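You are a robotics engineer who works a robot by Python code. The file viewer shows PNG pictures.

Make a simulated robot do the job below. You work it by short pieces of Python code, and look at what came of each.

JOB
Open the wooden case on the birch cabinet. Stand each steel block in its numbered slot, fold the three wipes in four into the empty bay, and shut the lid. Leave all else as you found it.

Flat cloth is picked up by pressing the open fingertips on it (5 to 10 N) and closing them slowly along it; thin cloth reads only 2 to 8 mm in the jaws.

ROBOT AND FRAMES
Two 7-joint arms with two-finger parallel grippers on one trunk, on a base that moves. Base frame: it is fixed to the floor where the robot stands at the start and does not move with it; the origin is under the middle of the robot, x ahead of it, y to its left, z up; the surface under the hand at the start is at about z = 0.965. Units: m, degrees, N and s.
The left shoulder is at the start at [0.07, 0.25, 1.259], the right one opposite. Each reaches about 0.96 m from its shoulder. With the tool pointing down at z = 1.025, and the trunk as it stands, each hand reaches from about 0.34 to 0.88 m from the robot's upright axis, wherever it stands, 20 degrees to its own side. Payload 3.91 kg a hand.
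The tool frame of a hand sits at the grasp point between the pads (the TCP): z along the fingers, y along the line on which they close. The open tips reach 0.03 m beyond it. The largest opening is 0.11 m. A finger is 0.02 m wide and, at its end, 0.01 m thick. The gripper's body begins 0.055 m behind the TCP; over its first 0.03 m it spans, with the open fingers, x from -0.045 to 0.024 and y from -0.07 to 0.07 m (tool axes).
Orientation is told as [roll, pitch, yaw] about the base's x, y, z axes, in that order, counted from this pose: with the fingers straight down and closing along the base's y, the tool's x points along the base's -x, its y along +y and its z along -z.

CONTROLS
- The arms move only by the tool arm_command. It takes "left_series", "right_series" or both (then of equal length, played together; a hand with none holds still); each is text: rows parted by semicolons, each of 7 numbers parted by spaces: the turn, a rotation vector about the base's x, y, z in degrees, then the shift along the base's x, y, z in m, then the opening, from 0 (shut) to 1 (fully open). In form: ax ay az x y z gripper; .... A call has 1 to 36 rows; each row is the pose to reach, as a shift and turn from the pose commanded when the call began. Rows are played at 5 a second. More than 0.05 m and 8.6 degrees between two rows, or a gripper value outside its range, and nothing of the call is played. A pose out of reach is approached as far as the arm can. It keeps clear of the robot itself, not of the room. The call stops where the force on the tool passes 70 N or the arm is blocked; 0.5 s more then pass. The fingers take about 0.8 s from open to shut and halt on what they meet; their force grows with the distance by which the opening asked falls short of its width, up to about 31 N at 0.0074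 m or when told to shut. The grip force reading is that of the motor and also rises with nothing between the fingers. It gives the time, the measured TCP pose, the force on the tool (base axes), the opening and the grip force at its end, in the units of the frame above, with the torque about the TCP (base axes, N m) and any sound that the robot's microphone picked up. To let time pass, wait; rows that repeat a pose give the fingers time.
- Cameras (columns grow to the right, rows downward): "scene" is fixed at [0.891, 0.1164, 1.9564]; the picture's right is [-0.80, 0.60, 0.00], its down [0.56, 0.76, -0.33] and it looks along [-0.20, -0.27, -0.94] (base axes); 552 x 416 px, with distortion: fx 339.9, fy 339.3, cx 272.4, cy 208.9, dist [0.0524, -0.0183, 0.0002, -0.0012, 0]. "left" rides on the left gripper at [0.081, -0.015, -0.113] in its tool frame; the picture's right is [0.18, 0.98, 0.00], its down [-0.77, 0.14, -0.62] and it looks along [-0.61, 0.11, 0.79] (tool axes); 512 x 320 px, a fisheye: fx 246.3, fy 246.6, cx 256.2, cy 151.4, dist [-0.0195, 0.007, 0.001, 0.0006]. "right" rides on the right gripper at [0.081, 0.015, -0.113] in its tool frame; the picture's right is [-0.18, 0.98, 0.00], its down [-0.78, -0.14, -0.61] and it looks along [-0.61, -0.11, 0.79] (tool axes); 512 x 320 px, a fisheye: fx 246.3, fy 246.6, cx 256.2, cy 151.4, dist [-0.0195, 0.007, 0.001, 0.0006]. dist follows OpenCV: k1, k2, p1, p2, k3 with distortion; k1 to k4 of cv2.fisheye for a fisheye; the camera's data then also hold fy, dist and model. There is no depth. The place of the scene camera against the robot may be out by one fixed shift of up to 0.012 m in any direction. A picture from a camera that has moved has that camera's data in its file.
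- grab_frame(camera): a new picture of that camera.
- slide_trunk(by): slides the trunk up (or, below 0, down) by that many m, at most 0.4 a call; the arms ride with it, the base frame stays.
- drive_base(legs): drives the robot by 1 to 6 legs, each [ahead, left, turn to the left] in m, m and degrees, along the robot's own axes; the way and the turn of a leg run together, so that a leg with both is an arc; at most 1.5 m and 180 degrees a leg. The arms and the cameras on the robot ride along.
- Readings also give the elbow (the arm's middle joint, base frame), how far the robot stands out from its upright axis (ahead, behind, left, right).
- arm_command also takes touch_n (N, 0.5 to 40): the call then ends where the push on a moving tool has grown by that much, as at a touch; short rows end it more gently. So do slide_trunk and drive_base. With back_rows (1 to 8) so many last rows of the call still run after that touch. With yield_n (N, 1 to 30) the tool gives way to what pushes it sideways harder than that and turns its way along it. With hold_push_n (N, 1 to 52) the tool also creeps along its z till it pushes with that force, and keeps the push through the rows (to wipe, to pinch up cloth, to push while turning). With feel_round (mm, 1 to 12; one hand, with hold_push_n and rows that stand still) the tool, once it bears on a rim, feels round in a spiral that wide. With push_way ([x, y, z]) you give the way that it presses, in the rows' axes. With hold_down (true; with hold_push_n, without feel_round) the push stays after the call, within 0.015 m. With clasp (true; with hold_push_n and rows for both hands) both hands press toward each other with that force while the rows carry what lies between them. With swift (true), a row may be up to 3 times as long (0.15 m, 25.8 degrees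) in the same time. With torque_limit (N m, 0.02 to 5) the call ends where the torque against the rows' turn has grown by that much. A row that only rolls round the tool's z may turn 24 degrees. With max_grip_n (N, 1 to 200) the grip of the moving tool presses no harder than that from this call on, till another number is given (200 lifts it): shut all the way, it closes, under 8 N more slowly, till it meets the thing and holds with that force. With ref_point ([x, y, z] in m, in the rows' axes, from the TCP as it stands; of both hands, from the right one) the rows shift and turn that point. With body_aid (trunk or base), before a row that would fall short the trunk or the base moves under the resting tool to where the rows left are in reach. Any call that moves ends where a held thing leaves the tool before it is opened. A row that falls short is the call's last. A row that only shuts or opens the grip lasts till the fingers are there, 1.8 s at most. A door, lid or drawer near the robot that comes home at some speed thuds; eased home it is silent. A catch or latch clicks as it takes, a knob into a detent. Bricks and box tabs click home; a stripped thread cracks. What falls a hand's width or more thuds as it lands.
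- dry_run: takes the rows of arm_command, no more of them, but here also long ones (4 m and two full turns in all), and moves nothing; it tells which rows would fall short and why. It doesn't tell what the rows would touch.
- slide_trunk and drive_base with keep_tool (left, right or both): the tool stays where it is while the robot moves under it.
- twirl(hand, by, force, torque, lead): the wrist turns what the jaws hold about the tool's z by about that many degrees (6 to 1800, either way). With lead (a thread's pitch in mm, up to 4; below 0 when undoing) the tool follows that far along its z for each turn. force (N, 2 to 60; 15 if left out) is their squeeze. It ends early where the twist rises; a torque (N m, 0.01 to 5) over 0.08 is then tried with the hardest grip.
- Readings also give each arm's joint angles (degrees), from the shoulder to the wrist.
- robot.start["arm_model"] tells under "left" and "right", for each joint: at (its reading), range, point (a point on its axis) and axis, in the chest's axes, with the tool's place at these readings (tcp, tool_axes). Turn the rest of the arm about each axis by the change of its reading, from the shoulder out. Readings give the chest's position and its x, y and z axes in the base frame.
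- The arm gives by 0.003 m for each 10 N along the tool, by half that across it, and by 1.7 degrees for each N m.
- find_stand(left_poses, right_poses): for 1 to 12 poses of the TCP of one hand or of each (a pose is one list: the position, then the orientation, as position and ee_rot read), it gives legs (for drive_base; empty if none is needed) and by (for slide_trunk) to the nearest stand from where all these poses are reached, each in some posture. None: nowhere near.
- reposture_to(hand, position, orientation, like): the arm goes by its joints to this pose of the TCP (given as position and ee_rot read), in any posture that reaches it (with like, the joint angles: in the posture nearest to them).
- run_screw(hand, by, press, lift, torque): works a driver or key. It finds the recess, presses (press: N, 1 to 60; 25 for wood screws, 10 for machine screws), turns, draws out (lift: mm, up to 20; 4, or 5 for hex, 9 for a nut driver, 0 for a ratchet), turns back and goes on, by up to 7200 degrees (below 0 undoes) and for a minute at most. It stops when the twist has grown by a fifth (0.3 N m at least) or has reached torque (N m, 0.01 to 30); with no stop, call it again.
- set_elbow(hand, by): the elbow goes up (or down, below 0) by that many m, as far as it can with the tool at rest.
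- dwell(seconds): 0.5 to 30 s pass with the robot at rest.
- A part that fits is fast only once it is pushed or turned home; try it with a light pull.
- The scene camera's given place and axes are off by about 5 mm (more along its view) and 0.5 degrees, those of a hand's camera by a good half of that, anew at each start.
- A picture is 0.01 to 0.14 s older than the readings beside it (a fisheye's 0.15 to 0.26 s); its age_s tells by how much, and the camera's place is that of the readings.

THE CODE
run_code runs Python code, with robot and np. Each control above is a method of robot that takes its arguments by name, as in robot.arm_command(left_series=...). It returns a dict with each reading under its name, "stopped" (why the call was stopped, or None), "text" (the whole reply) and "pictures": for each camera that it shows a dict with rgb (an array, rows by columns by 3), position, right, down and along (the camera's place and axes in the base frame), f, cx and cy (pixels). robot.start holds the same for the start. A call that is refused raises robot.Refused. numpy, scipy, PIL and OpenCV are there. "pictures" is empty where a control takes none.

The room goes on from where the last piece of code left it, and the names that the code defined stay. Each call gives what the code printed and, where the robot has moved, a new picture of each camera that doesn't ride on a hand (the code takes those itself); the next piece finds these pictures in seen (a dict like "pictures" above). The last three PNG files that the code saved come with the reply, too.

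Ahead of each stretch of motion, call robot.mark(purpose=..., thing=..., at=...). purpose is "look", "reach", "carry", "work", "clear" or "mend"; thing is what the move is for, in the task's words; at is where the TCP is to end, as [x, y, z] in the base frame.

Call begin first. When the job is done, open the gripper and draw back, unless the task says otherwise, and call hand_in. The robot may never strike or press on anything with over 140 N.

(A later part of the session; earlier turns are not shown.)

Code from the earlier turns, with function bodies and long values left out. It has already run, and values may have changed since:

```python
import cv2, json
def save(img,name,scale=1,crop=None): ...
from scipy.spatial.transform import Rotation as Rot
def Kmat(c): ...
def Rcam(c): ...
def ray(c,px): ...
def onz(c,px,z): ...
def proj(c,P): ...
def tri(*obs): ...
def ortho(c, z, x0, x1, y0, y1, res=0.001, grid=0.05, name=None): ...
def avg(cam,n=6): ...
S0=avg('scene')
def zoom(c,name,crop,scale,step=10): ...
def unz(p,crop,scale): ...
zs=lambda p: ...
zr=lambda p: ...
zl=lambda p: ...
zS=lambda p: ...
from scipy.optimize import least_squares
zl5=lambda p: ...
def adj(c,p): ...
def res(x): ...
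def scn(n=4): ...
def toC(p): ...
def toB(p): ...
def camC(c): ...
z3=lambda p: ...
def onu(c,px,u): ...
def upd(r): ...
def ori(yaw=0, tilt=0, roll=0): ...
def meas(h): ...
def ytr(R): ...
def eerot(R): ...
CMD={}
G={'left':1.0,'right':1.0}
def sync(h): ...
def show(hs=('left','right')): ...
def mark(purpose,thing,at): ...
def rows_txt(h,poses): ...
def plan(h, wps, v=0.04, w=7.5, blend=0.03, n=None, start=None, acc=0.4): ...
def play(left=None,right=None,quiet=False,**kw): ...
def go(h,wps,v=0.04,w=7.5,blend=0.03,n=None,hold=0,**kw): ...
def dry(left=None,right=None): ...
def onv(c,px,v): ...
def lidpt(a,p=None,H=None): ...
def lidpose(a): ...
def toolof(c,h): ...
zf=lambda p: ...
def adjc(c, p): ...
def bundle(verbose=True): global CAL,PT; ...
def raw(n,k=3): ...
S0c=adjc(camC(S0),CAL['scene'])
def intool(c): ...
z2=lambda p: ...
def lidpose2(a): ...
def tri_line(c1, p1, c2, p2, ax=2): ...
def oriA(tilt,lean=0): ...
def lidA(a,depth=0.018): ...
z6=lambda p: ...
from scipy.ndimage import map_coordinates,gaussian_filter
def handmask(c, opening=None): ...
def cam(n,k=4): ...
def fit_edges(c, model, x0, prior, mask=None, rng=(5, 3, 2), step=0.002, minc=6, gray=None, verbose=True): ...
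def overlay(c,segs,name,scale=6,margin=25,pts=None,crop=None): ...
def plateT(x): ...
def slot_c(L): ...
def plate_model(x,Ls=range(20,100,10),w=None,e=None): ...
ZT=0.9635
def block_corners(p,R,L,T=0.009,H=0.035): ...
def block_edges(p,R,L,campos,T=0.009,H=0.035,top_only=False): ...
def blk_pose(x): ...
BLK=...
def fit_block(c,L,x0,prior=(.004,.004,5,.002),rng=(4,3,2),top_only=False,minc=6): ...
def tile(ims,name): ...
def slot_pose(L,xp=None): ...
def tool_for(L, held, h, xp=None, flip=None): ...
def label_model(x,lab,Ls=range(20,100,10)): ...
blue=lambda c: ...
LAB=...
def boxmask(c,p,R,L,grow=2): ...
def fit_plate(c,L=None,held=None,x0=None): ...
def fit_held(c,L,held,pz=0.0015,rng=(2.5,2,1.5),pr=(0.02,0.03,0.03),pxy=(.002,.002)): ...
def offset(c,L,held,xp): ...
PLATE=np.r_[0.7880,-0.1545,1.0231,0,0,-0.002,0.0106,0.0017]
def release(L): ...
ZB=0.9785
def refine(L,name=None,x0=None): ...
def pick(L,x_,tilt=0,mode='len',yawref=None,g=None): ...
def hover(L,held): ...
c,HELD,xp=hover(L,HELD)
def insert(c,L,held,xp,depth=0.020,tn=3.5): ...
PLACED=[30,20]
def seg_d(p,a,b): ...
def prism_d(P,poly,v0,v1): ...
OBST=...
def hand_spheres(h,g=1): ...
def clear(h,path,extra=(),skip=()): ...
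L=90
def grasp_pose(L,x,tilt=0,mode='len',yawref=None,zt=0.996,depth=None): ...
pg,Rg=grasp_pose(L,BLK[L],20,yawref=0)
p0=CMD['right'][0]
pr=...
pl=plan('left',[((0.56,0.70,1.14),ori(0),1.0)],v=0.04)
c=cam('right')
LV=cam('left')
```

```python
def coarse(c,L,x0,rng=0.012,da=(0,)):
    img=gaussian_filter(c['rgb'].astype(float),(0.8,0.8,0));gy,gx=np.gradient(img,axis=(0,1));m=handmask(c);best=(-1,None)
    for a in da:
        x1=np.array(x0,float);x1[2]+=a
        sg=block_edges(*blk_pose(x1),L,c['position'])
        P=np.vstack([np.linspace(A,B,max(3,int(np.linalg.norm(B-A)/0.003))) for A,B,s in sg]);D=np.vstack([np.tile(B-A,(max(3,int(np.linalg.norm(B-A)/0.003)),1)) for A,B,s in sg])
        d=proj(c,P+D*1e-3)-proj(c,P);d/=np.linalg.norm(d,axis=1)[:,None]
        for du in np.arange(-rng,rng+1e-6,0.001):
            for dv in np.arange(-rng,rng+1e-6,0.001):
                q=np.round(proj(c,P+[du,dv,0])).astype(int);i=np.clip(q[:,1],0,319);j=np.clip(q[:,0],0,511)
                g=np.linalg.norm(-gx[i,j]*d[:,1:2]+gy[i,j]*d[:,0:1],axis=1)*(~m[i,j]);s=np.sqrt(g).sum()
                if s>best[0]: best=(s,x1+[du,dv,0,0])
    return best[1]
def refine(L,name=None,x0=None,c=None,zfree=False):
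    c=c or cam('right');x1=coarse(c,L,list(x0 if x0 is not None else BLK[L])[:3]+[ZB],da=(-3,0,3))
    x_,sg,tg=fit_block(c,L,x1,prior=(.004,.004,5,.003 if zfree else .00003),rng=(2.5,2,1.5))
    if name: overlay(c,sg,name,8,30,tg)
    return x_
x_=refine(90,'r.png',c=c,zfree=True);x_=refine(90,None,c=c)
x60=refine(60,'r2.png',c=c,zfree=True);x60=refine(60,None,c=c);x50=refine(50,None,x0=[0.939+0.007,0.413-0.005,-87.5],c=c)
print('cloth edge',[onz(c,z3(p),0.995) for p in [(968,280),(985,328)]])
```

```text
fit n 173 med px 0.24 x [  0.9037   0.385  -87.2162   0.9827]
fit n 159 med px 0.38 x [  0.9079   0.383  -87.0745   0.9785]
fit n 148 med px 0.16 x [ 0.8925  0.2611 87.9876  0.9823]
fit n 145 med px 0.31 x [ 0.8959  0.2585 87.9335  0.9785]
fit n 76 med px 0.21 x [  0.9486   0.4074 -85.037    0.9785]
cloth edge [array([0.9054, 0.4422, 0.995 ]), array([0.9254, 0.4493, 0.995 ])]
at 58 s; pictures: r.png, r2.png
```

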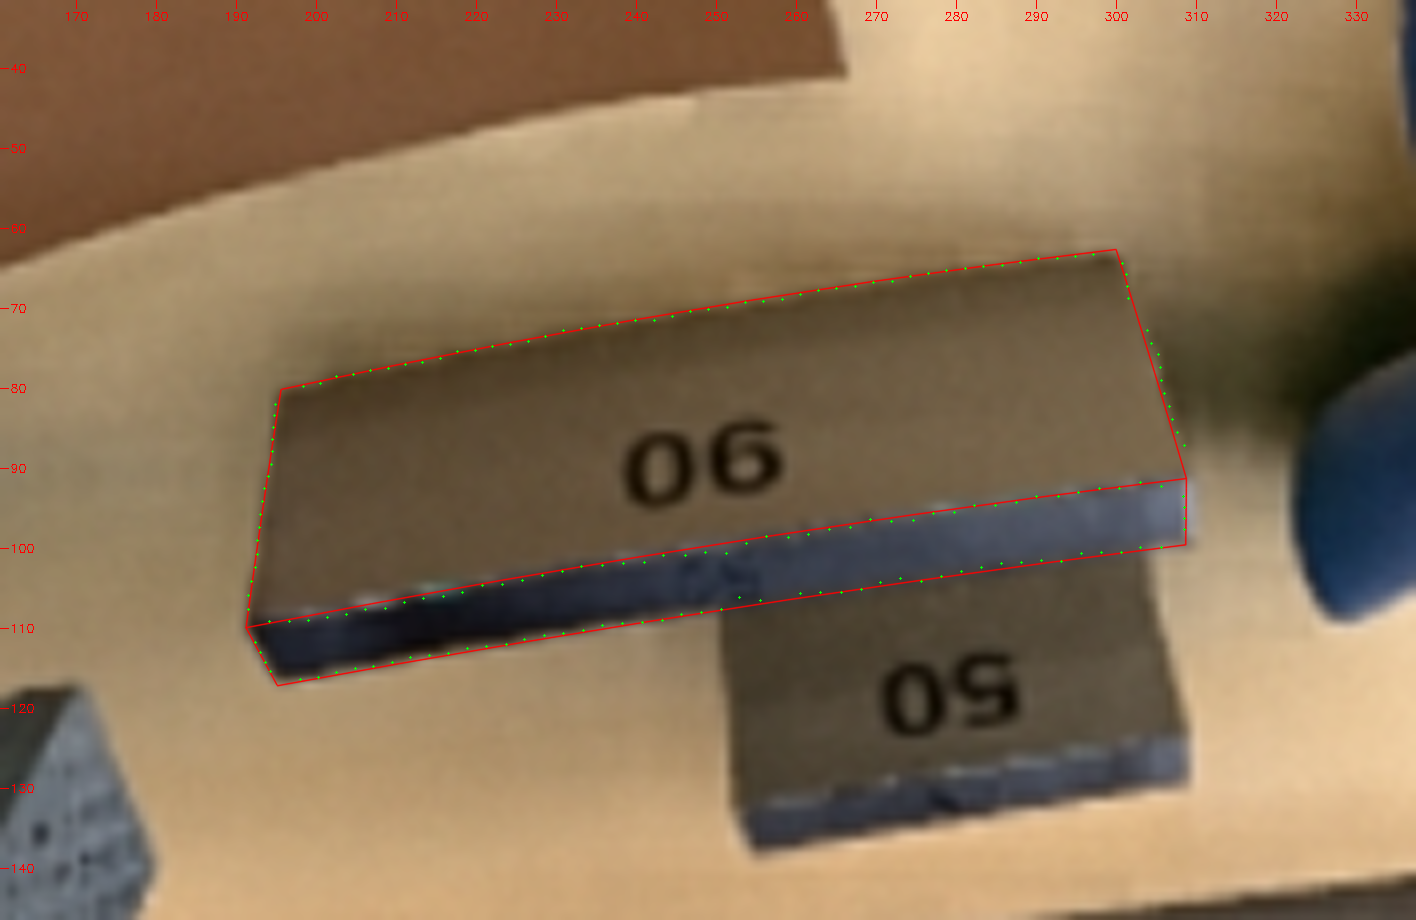

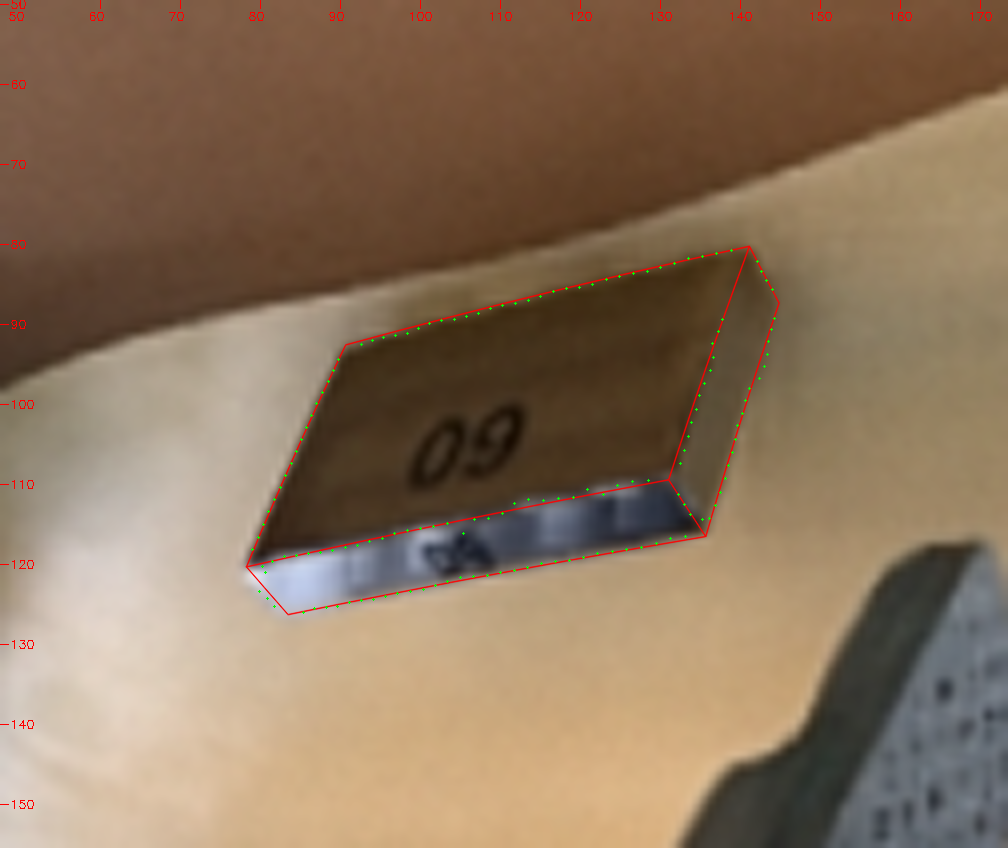

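```python
def pick(L,x_,tilt=0,mode='len',yawref=None,g=None,zfree=True,depth=None):
    pg,Rg=grasp_pose(L,x_,tilt,mode,yawref,zt=x_[3]+0.0175,depth=depth)
    e=meas('right')[0]-CMD['right'][0];pg=pg-np.r_[e[:2],0];p0=CMD['right'][0]
    go('right',[(pg-0.025*Rg[:,2],Rg,g),(pg,Rg,g)],v=0.025,blend=0.01,quiet=True)
    c=cam('right');xg,sg,tg=fit_block(c,L,x_,prior=(.003,.003,3,.002 if zfree else .00003),rng=(3,2,1.5));im0=overlay(c,sg,None,5,15,tg)
    pT,RT=c['tool'];pb_,Rb_=blk_pose(xg);hp=RT.T@(pb_-pT);print('in tool before grip',hp);hp[1]=-0.0003
    go('right',[(None,None,0.0)],n=1)
    Rh=RT.T@Rb_
    if mode!='len':
        a=np.arctan2(Rh[1,0]*np.sign(Rh[0,0]),abs(Rh[0,0]));Rh=Rot.from_euler('z',-a).as_matrix()@Rh
    c=cam('right');h,sg,tg=fit_held(c,L,(hp,Rh),pz=0.0003,pr=(0.003,0.005,0.02),pxy=(.001,.0005));tile([im0,overlay(c,sg,None,5,15,tg)],'g.png')
    print('held',h[0],Rot.from_matrix(h[1]@Rh.T).as_rotvec(degrees=True))
    return h
BLK[60]=[0.8925,0.2611,88];BLK[50]=[0.944,0.408,-86]
ZB=0.9827
HELD=pick(90,[0.9037,0.385,-87.2,ZB],20,yawref=0,g=0.93)
ph,Rh=tool_for(L,HELD,0.005);print(ph,ytr(Rh))
p0,R0_=CMD['right']
pr=plan('right',[(p0+[-0.012,0,0.055],None,None,0.03),((0.80,0.25,1.11),ori(-20,20),None),((0.785,0.05,1.125),ori(-60,20),None),((ph[0],ph[1],1.125),Rh,None),(ph,Rh,None,0.025)],v=0.045,blend=0.04)
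clear('right',pr,extra=[(HELD[0]+HELD[1]@[s*0.045,0,-0.0175],0.004) for s in(-1,0,1)]);dry(right=pr)
```

```text
fit n 164 med px 0.32 x [  0.9028   0.3854 -87.1314   0.9835]
in tool before grip [0.0043 0.0002 0.0333]
right p [0.896  0.3846 1.0162] ytr [ 3.1 20.3 -0.4] F [ 0.4 -0.1  0.1] T [0.01 0.06 0.01] open 0.0896 gf 31.0 q [92.7, -0.5, -104.4, 68.8, -101.9, 69.9, -109.5] elb [0.67 0.05 1.27]
  t 61.0 stopped None ["right joints allow a turn about the tool's z of: [290.0, -60.0]"]
fit n 262 med px 0.19 x [-0.0015 -0.0017  0.0026  0.0017  0.025  -0.0014]
held [ 0.0028 -0.002   0.0359] [ 0.0957  1.4312 -0.0787]
[ 0.8353 -0.2441  1.0801] [-90.0664  21.4313   0.0251]
right 21 rows; clearance {'rack': (0.026, 1, (0, 0, -0.19)), 'lid': (0.023, 20, (0.018, 0.075, -0.09)), 'case': (-0.025, 20, array([0.0091, 0.043 , 0.0523])), 'top': (0.009, 0, array([ 0.0092, -0.047 ,  0.0522]))}
every row is in reach
at 61 s; pictures: scene, g.png
```

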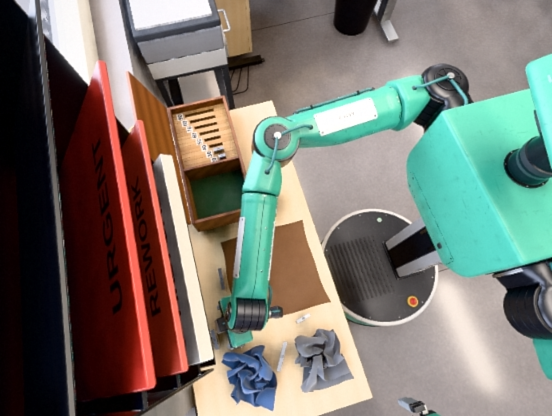

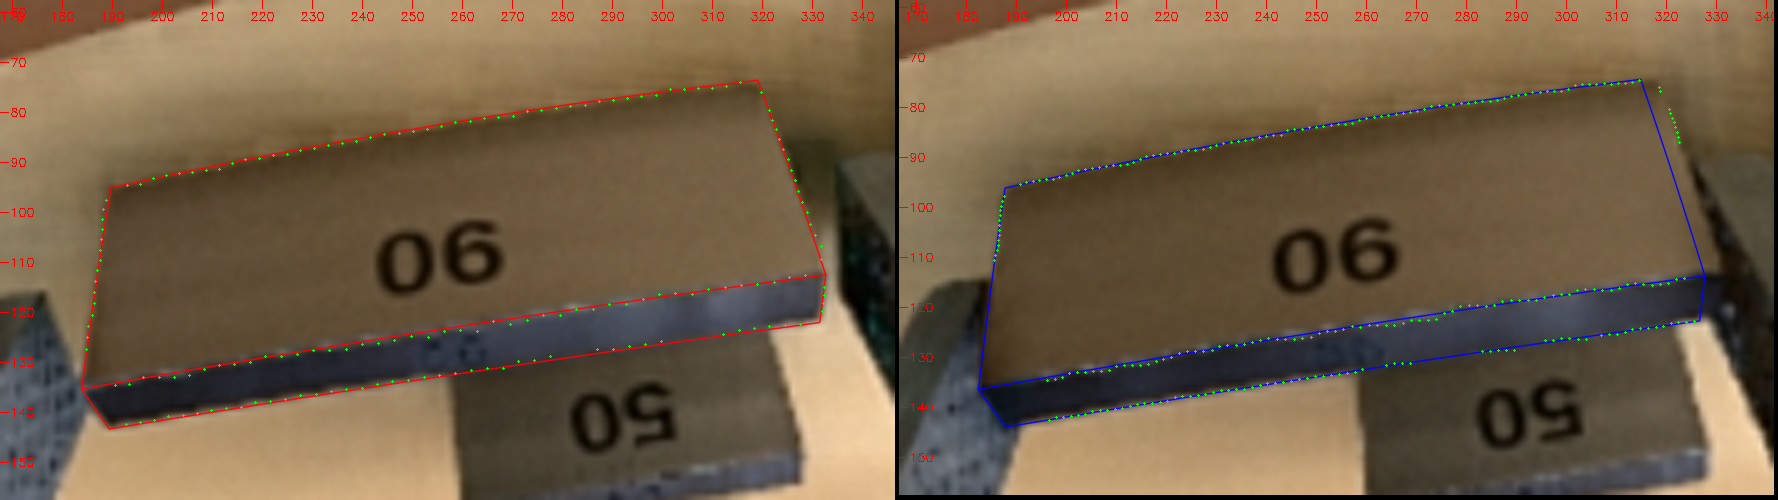

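```python
def fit_edges(c,model,x0,prior,mask=None,rng=(5,3,2),step=0.002,minc=6,gray=None,verbose=True):
    img=np.asarray(c['rgb']).astype(float) if gray is None else gray
    if img.ndim==2: img=img[...,None]
    x=np.array(x0,float);xp=x.copy();prior=np.array(prior,float)
    segs=model(x);ts=[(np.arange(n)+.5)/n*(1-2*e)+e for n,e in[(max(2,int(np.linalg.norm(B-A)/step)),min(.25,0.0015/np.linalg.norm(B-A))) for A,B,s in segs]]
    def pts(x):
        sg=model(x);return np.vstack([A+np.outer(t,B-A) for (A,B,s),t in zip(sg,ts)]),np.vstack([np.tile((B-A)/np.linalg.norm(B-A),(len(t),1)) for (A,B,s),t in zip(sg,ts)])
    sign=np.concatenate([np.full(len(t),s) for (A,B,s),t in zip(segs,ts)]);sid=np.concatenate([np.full(len(t),i) for i,t in enumerate(ts)])
    H,W=img.shape[:2]
    for r in rng:
        P,D=pts(x);q=proj(c,P);d=proj(c,P+D*1e-4)-q;d/=np.linalg.norm(d,axis=1)[:,None];n=np.c_[-d[:,1],d[:,0]]
        o=np.arange(-r-1,r+1.01,0.25);sp=q[:,None]+o[None,:,None]*n[:,None]
        pr=np.stack([np.mean([map_coordinates(img[...,k],[sp[...,1]+a*d[:,1:2],sp[...,0]+a*d[:,0:1]],order=1,mode='nearest') for a in(-.7,0,.7)],0) for k in range(img.shape[2])],-1)
        g=(pr[:,4:]-pr[:,:-4]);oo=o[2:-2]
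        gm=np.where(sign[:,None]!=0,g.mean(-1)*sign[:,None],np.sqrt((g**2).mean(-1)))
        k=gm.argmax(1);pk=gm.max(1);off=np.zeros(len(k))
        for i in range(len(k)):
            a,b=max(0,k[i]-5),k[i]+6;w_=np.clip(gm[i,a:b]-.5*pk[i],0,None);off[i]=(w_*oo[a:b]).sum()/max(w_.sum(),1e-9)
        ok=(pk>minc)&(k>0)&(k<len(oo)-1)&(q[:,0]>3)&(q[:,0]<W-4)&(q[:,1]>3)&(q[:,1]<H-4)
        if mask is not None: ok&=~mask[np.clip(q[:,1].round().astype(int),0,H-1),np.clip(q[:,0].round().astype(int),0,W-1)]
        tg=q+off[:,None]*n
        cnt=np.bincount(sid[ok],minlength=len(segs));w0=np.minimum(1,4/np.maximum(cnt,1))[sid[ok]]
        err=lambda x: (((proj(c,pts(x)[0])-tg)*n).sum(1))[ok]
        w=w0.copy()
        for it in range(3):
            s=least_squares(lambda x: np.r_[err(x)*np.sqrt(w)/0.35,(x-xp)/prior],x,x_scale=prior);x=s.x
            w=w0/(1+(err(x)/0.6)**2)
    e=err(x)
    if verbose: print('fit n',ok.sum(),'med px',np.median(np.abs(e)).round(2),'x',x.round(5))
    return x,tg[ok]
c=cam('right');pT,RT=c['tool']
Rh=RT.T@blk_pose([0,0,-87.15,0])[1]
HELD,sg,tg=fit_held(c,L,(np.array([0.0043,-0.0003,0.0333]),Rh),pz=0.0007,pr=(0.003,0.005,0.02),pxy=(.001,.0005));overlay(c,sg,'g.png',6,15,tg)
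print(HELD[0],Rot.from_matrix(HELD[1]@Rh.T).as_rotvec(degrees=True))
ph,Rh=tool_for(L,HELD,0.005);print(ph,ytr(Rh))
mark('carry','steel block 90',ph-[0,0,0.021])
pr=plan('right',[(p0+[-0.012,0,0.055],None,None,0.03),((0.80,0.25,1.11),ori(-20,20),None),((0.785,0.05,1.125),ori(-60,20),None),((ph[0],ph[1],1.125),Rh,None),(ph,Rh,None,0.025)],v=0.045,blend=0.03)
print([q[0] for q in pr[-6:]])
play(right=pr)
c,HELD,xp=hover(L,HELD)
```

```text
fit n 266 med px 0.36 x [ 0.0003 -0.0003 -0.0007  0.001  -0.0013 -0.0047]
[ 0.0046 -0.0006  0.0326] [ 0.056  -0.0752 -0.2678]
[ 0.8341 -0.2476  1.0778] [-90.1505  20.2263  -0.245 ]
[array([ 0.8163, -0.1398,  1.125 ]), array([ 0.8235, -0.1834,  1.125 ]), array([ 0.8305, -0.2263,  1.1245]), array([ 0.8338, -0.2461,  1.1109]), array([ 0.8341, -0.2476,  1.0876]), array([ 0.8341, -0.2476,  1.0778])]
right p [ 0.8338 -0.2475  1.0776] ytr [-90.1  20.5  -0.1] F [ 0.4 -0.2 -2.2] T [ 0.03  0.04 -0.02] open 0.0896 gf 30.5 q [105.4, 59.2, -113.0, 84.5, -100.0, 89.5, -65.5] elb [ 0.49 -0.3   1.31]
  t 66.3 stopped None ["right joints allow a turn about the tool's z of: [240.0, -100.0]"]
fit n 335 med px 0.13 x [ 0.7883 -0.1533  1.0241  0.0013 -0.0098 -0.0074  0.0107  0.0018 -0.0002]
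fit n 274 med px 0.35 x [-0.0001 -0.0002 -0.0002  0.0011 -0.0032  0.0005]
held [ 0.0044 -0.0009  0.0324] offset (array([-0.0001, -0.0012,  0.0038]), array([-0.5315,  0.4762,  0.3629])) | former (array([ 0.0002, -0.0011,  0.0036]), array([-0.3454,  0.4246,  0.4115]))
at 66 s; pictures: scene, g.png, r.png
```

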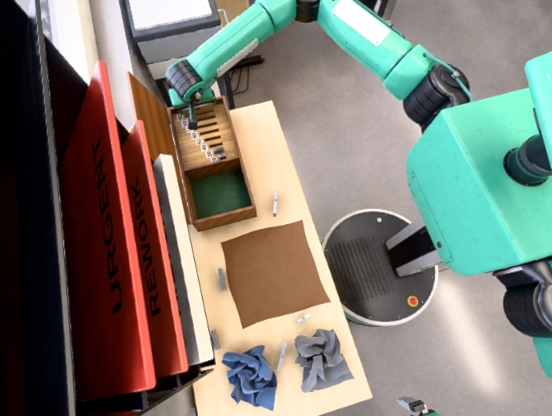

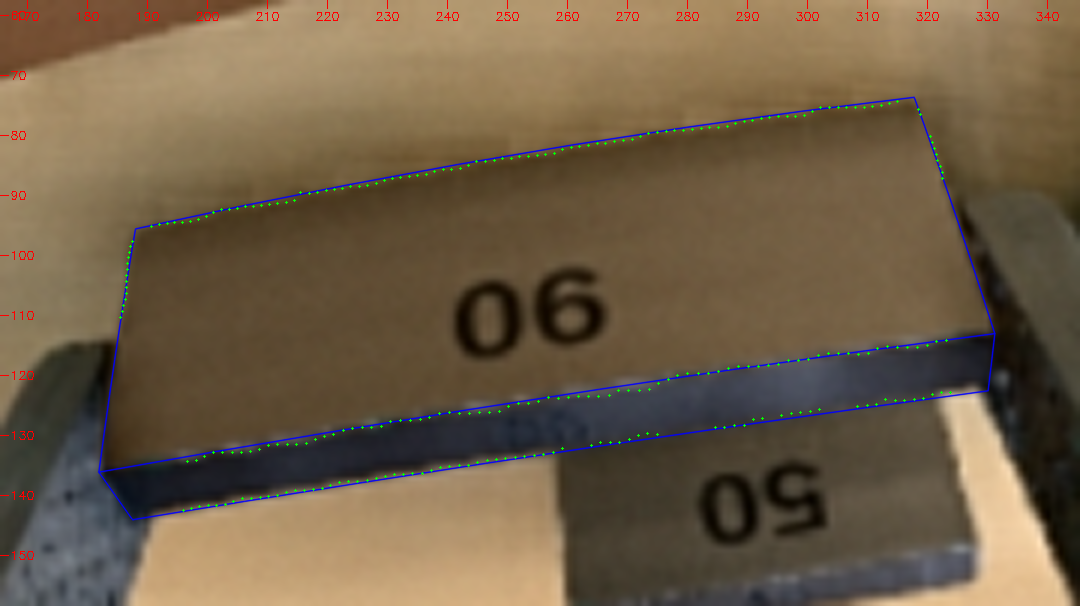

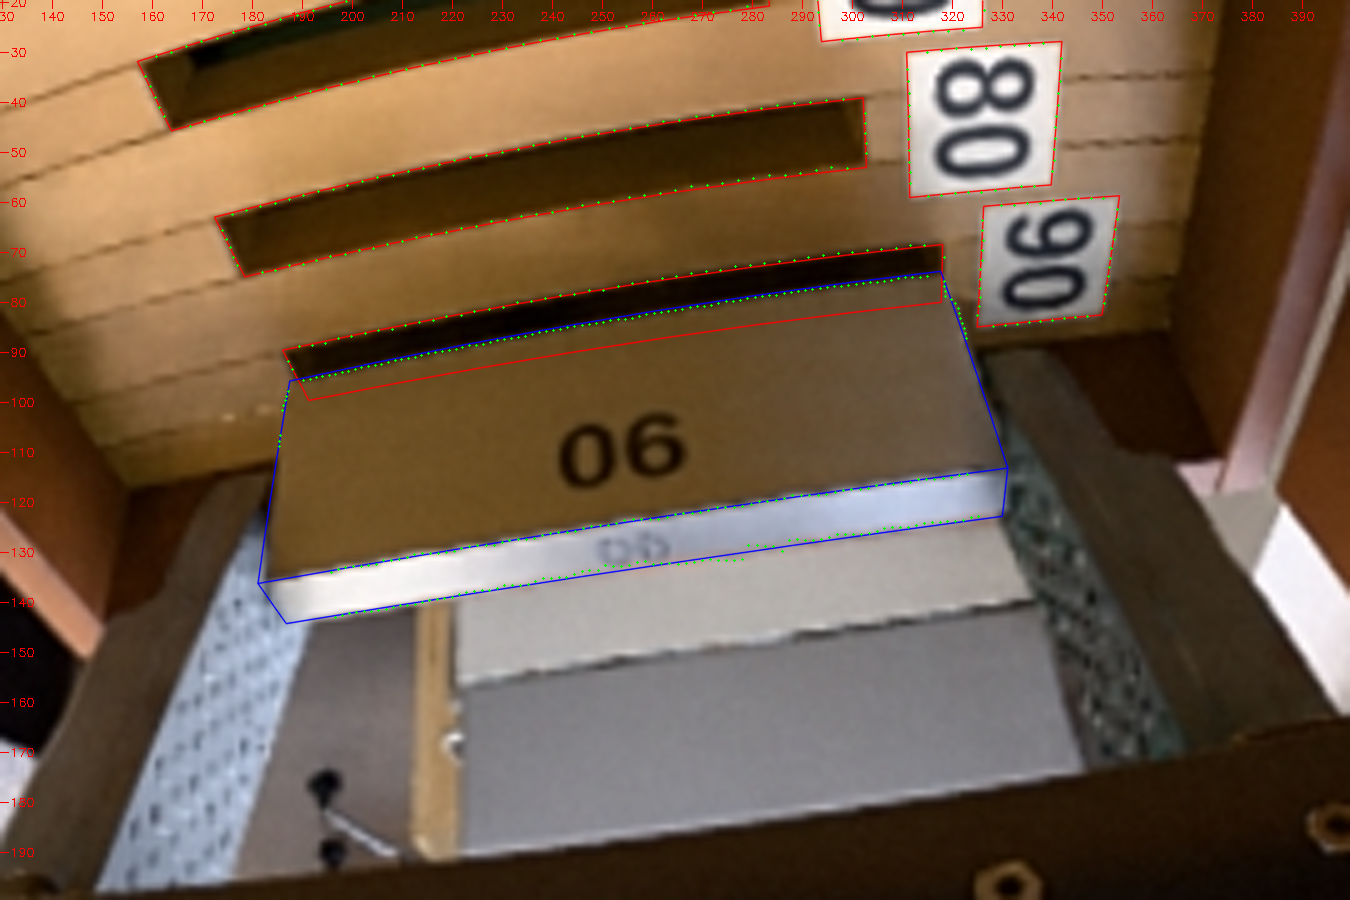

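```python
s=insert(c,L,HELD,xp)
c=cam('right');zoom(c,'r.png',(130,20,400,200),5);
```

```text
right p [ 0.8351 -0.2461  1.0749] ytr [-90.6  20.4  -0.1] F [ 0.4 -0.2 -1.8] T [ 0.03 -0.01  0.  ] open 0.0896 gf 30.9 q [105.0, 58.9, -112.8, 84.2, -99.9, 89.5, -64.9] elb [ 0.49 -0.3   1.31]
  t 67.7 stopped stopped in row 4 (right hand): the force on the tool changed by as much as was asked; the commanded pose now lies on the row's line, as far along as the tool got ["right joints allow a turn about the tool's z of: [240.0, -100.0]", "stopped in row 4 (right hand): the force on the tool changed by as much as was asked; the commanded pose now lies on the row's line, as far along as the tool got"]
sunk below plate top -0.0011385206177019548
at 68 s; pictures: scene, r.png
```

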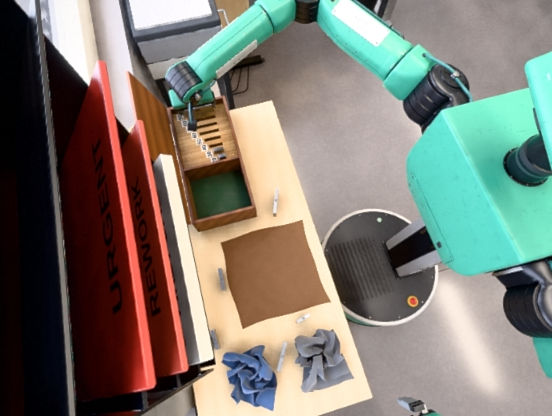

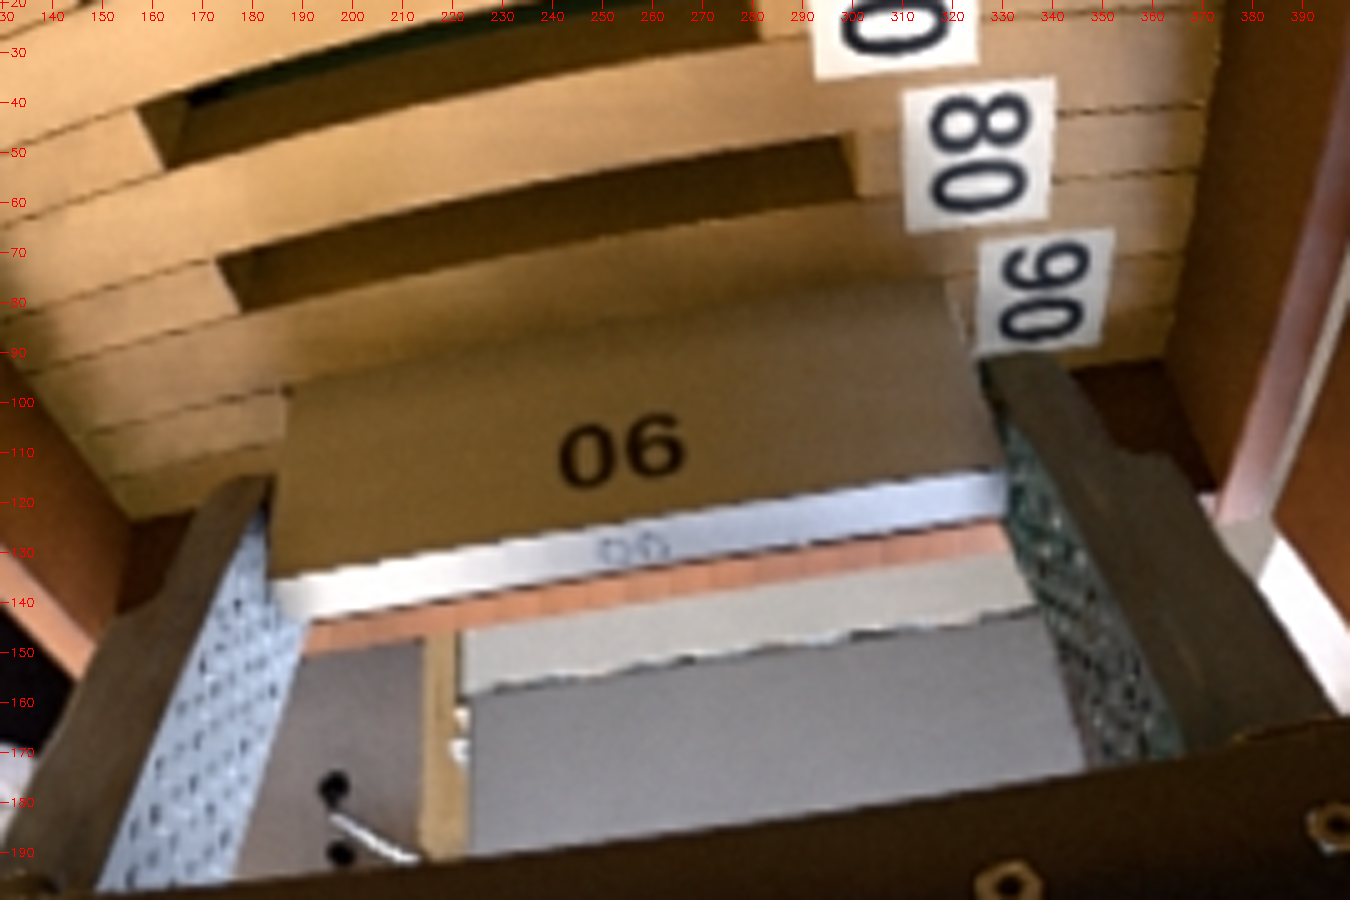

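```python
xp,sg,tg=fit_plate(c,L,HELD);print(offset(c,L,HELD,xp));pT,RT=c['tool']
overlay(c,sg+[(A,B,0,(0,0,255)) for A,B,s_ in block_edges(pT+RT@HELD[0],RT@HELD[1],L,c['position'])],'r.png',8,crop=(165,55,345,150));
```

```text
fit n 293 med px 0.12 x [ 0.7882 -0.155   1.025   0.0023 -0.0088 -0.0086  0.0106  0.0015 -0.0002]
(array([0.0013, 0.0021, 0.0004]), array([-0.4946,  0.4176, -0.0681]))
at 68 s; pictures: r.png
```

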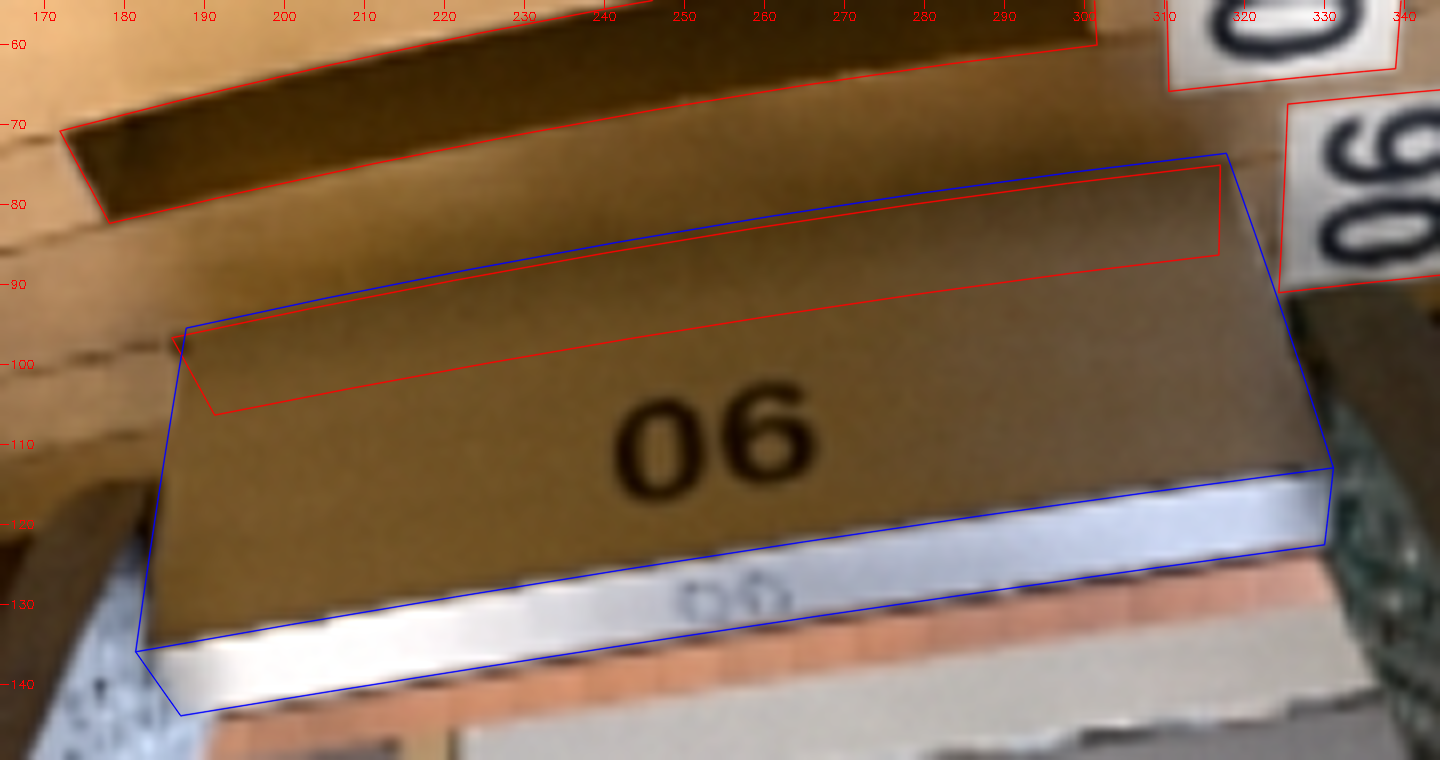

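```python
print(toolof(c['raw'],'right')[0],c['tool'][0])
p,R=CMD['right']
play(right=[(p+[-0.0007,-0.001,0.0012],R,0),(p+[-0.0013,-0.0021,0.0012],R,0)])
def recheck(L,held,name='r.png'):
    c=cam('right');xp,sg,tg=fit_plate(c,L,held);print('offset',offset(c,L,held,xp));pT,RT=c['tool']
    overlay(c,sg+[(A,B,0,(0,0,255)) for A,B,s_ in block_edges(pT+RT@held[0],RT@held[1],L,c['position'])],name,7,crop=(165,45,345,160));return c,xp
c,xp=recheck(L,HELD)
```

```text
[ 0.8348 -0.2463  1.0747] [ 0.8351 -0.2461  1.0749]
right p [ 0.8326 -0.2488  1.0762] ytr [-90.6  20.4  -0.2] F [ 0.1  0.1 -2.3] T [-0.01  0.01 -0.01] open 0.0896 gf 31.7 q [105.2, 59.4, -112.8, 84.5, -100.0, 89.7, -65.1] elb [ 0.48 -0.31  1.31]
  t 68.2 stopped None ["right joints allow a turn about the tool's z of: [240.0, -100.0]"]
fit n 202 med px 0.42 x [ 0.7869 -0.1558  1.0273 -0.002   0.041   0.0119  0.0106  0.0011  0.0005]
offset (array([-0.0021, -0.0007,  0.0011]), array([-0.232 , -2.3329, -1.2877]))
at 68 s; pictures: scene, r.png
```

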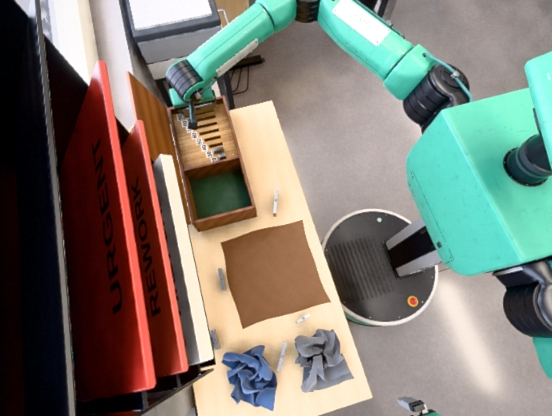

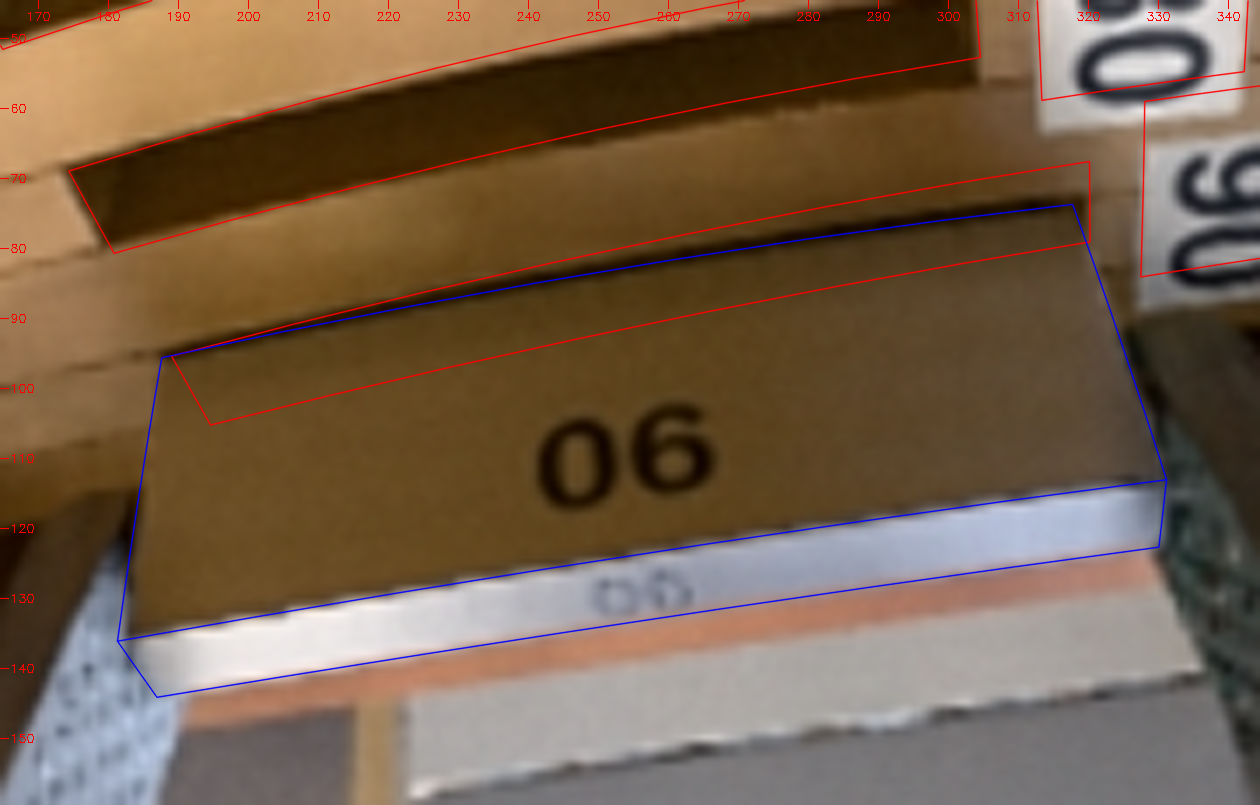

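```python
def plate_coarse(c,x0,m):
    img=gaussian_filter(blue(c),1.0);gy,gx=np.gradient(img)
    sg=plate_model(x0[:8])+label_model(x0,LAB)
    P=np.vstack([np.linspace(A,B,max(3,int(np.linalg.norm(B-A)/0.004))) for A,B,s in sg]);D=np.vstack([np.tile(B-A,(max(3,int(np.linalg.norm(B-A)/0.004)),1)) for A,B,s in sg]);sn=np.concatenate([np.full(max(3,int(np.linalg.norm(B-A)/0.004)),s) for A,B,s in sg])
    d=proj(c,P+D*1e-3)-proj(c,P);d/=np.linalg.norm(d,axis=1)[:,None];best=(-1e9,None)
    for du in np.arange(-.007,.0071,.0007):
        for dv in np.arange(-.009,.0091,.0007):
            q=np.round(proj(c,P+[du,dv,0])).astype(int);ok=(q[:,0]>0)&(q[:,0]<511)&(q[:,1]>0)&(q[:,1]<319);i=np.clip(q[:,1],0,319);j=np.clip(q[:,0],0,511)
            s=((-gx[i,j]*d[:,1]+gy[i,j]*d[:,0])*sn*ok*(~m[i,j])).sum()
            if s>best[0]: best=(s,x0+np.r_[du,dv,np.zeros(7)])
    return best[1]
def fit_plate(c,L=None,held=None,x0=None):
    m=handmask(c);pT,RT=c['tool']
    if held is not None: m|=boxmask(c,pT+RT@held[0],RT@held[1],L,1)
    for l in PLACED:
        ps,Rs=slot_pose(l);m|=boxmask(c,ps+[0,0,0.001],Rs,l,3)
    mm=np.zeros(m.shape,np.uint8)
    q=proj(c,[[a,b,z_] for a in np.linspace(0.752,0.915,8) for b in(-0.0645,-0.056) for z_ in(1.022,1.048)]).reshape(8,4,2)
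    for i in range(7): cv2.fillConvexPoly(mm,cv2.convexHull(np.round(q[i:i+2].reshape(-1,2)).astype(np.int32)),1)
    m|=cv2.dilate(mm,np.ones((3,3),np.uint8))>0
    mod=lambda x: plate_model(x[:8])+label_model(x,LAB+np.array([0,x[8],x[8],0]))
    x0=plate_coarse(c,np.r_[PLATE,-0.0002] if x0 is None else x0,m)
    x,tg=fit_edges(c,mod,x0,[.003,.003,.003,.006,.006,.006,.0003,.0003,.0003],m,rng=(3,2,1.5),gray=blue(c),minc=5)
    return x,mod(x),tg
c,xp=recheck(L,HELD)
S=cam('scene',8)
d=np.abs(S['rgb'].astype(float)-S0['rgb'].astype(float)).mean(2)
tile([ortho(S,ZT,0.72,0.95,0.03,0.16,res=0.0003,grid=0.01),ortho(S0c,ZT,0.72,0.95,0.03,0.16,res=0.0003,grid=0.01)],'s.png')
```

```text
fit n 308 med px 0.14 x [ 0.7873 -0.156   1.0259  0.0022 -0.0095 -0.0082  0.0107  0.0018 -0.0002]
offset (array([-0.0005,  0.0004,  0.0007]), array([-0.4885,  0.556 , -0.1274]))
at 68 s; pictures: r.png, s.png
```

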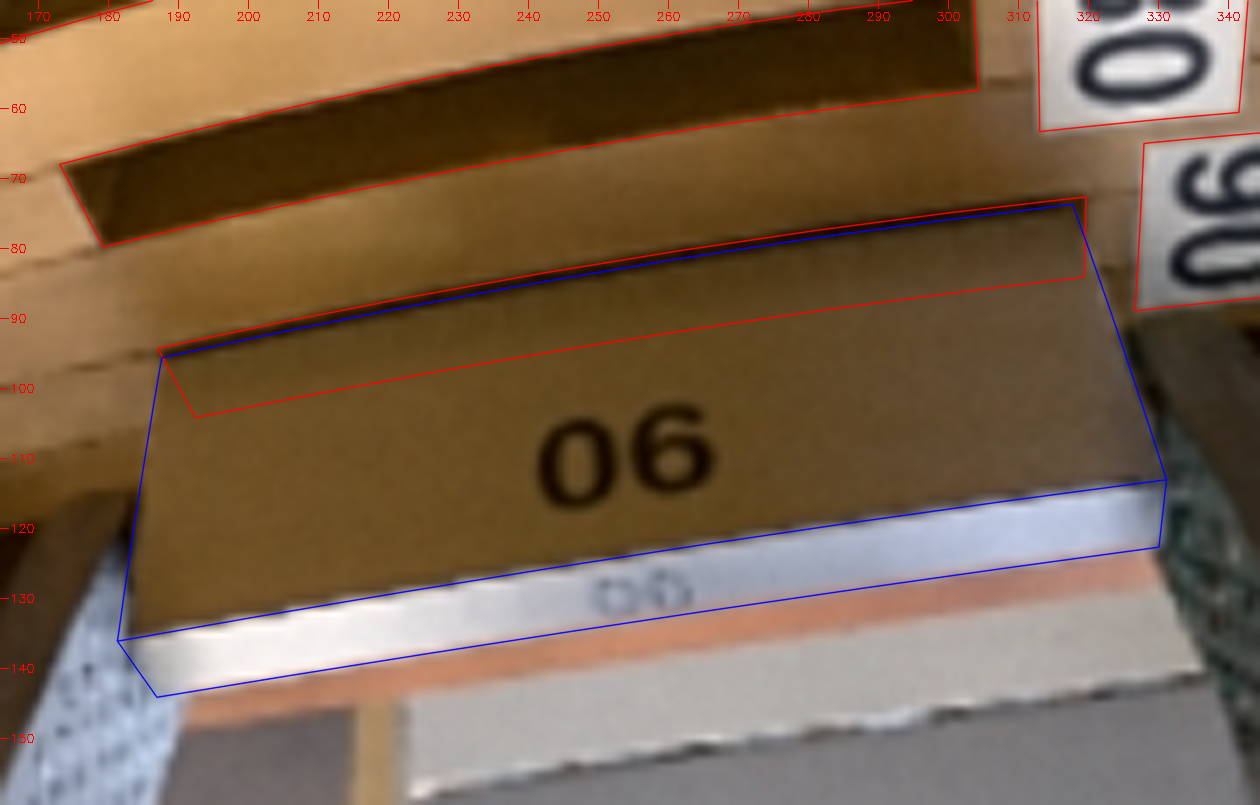

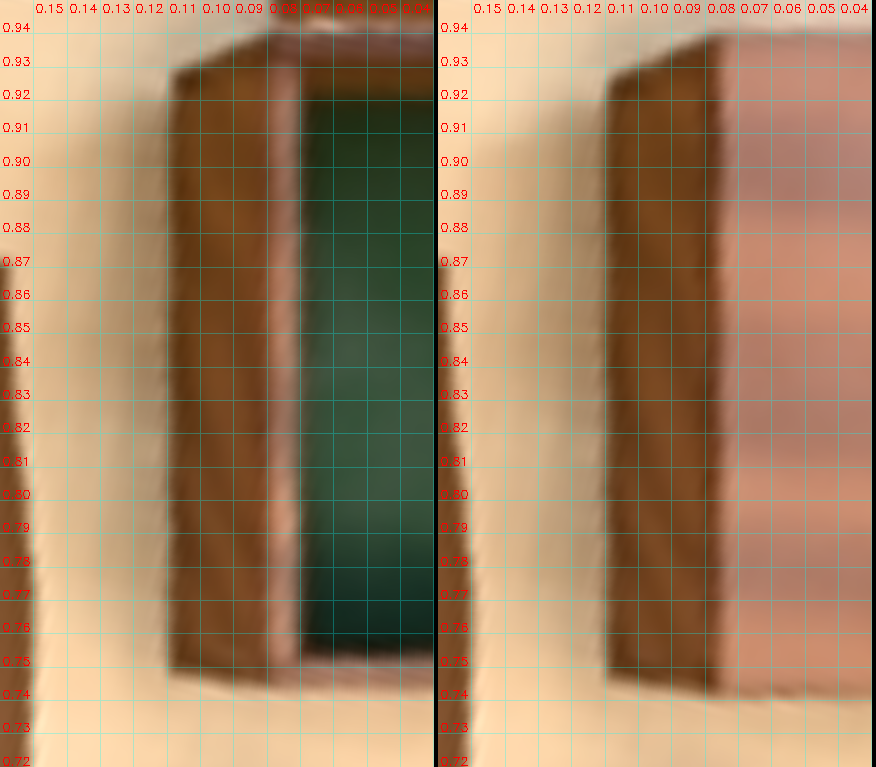

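```python
r=robot.grab_frame(camera='right');print(r.keys(),r['pictures']['right']['age_s'],r.get('time_s'))
upd(robot.dwell(seconds=0.5));show(('right',))
c,xp=recheck(L,HELD);print(toolof(c['raw'],'right')[0],c['tool'][0])
```

```text
dict_keys(['stopped', 'text', 'taken', 'pictures']) 0.224 None
right p [ 0.8327 -0.2485  1.0763] ytr [-90.6  20.4  -0.2] F [ 0.2  0.1 -2.1] T [ 0.01  0.01 -0.02] open 0.0896 gf 30.6 q [105.2, 59.3, -112.8, 84.4, -100.0, 89.7, -65.1] elb [ 0.48 -0.31  1.31]
  t 68.7 stopped None []
fit n 335 med px 0.13 x [ 0.7883 -0.1548  1.0249  0.0025 -0.008  -0.0092  0.0107  0.0015 -0.0002]
offset (array([-0.0012, -0.0005,  0.0019]), array([-0.503 ,  0.471 , -0.0702]))
[ 0.8326 -0.2489  1.0759] [ 0.8327 -0.2485  1.0763]
at 69 s; pictures: scene, r.png
```

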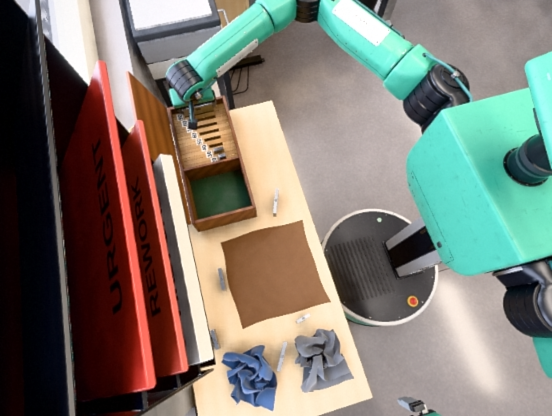

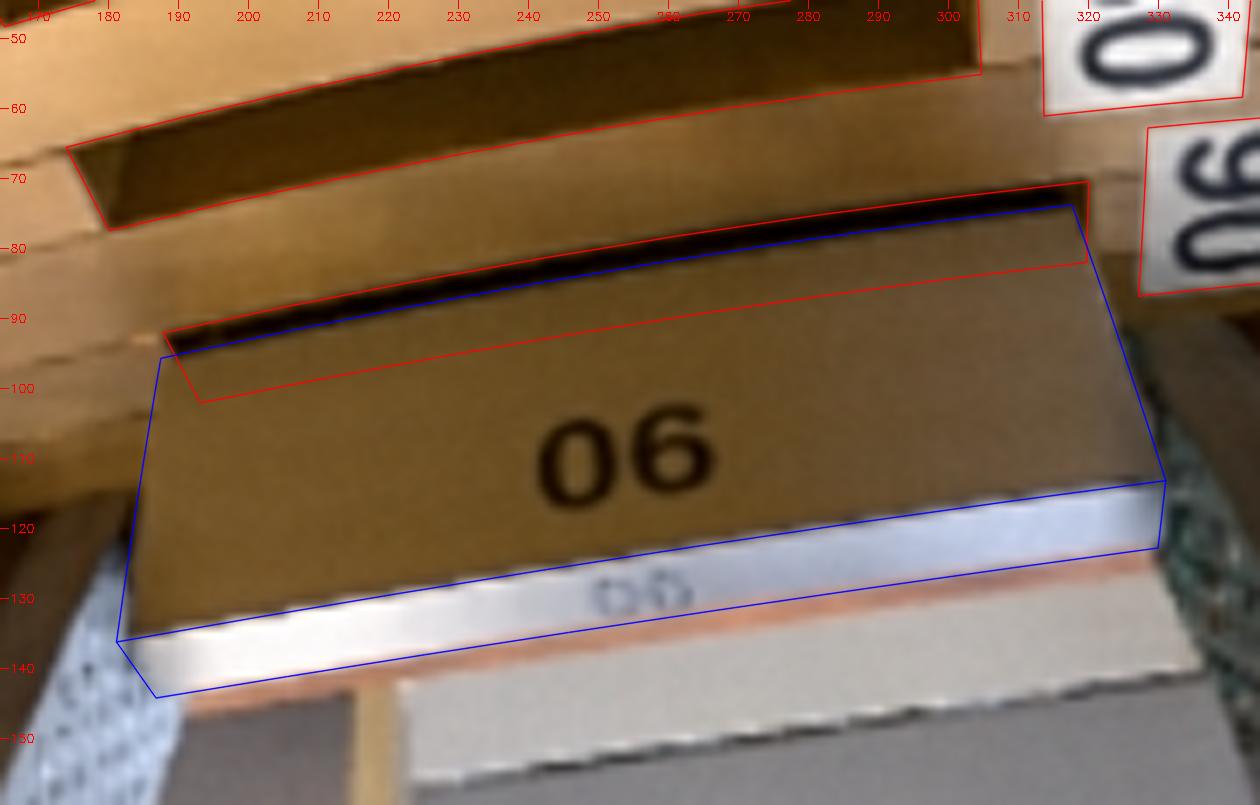

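```python
s=insert(c,L,HELD,xp)
c=cam('right');zoom(c,'r.png',(130,20,400,200),5);
```

```text
right p [ 0.8345 -0.2482  1.0731] ytr [-90.5  20.4  -0.4] F [ 0.   0.  -2.3] T [ 0.01 -0.01 -0.01] open 0.0896 gf 30.6 q [104.7, 59.0, -112.6, 84.0, -100.0, 89.5, -65.2] elb [ 0.49 -0.3   1.31]
  t 70.1 stopped stopped in row 4 (right hand): the force on the tool changed by as much as was asked; the commanded pose now lies on the row's line, as far along as the tool got ["right joints allow a turn about the tool's z of: [240.0, -100.0]", "stopped in row 4 (right hand): the force on the tool changed by as much as was asked; the commanded pose now lies on the row's line, as far along as the tool got"]
sunk below plate top 0.0012892764362497464
at 70 s; pictures: scene, r.png
```

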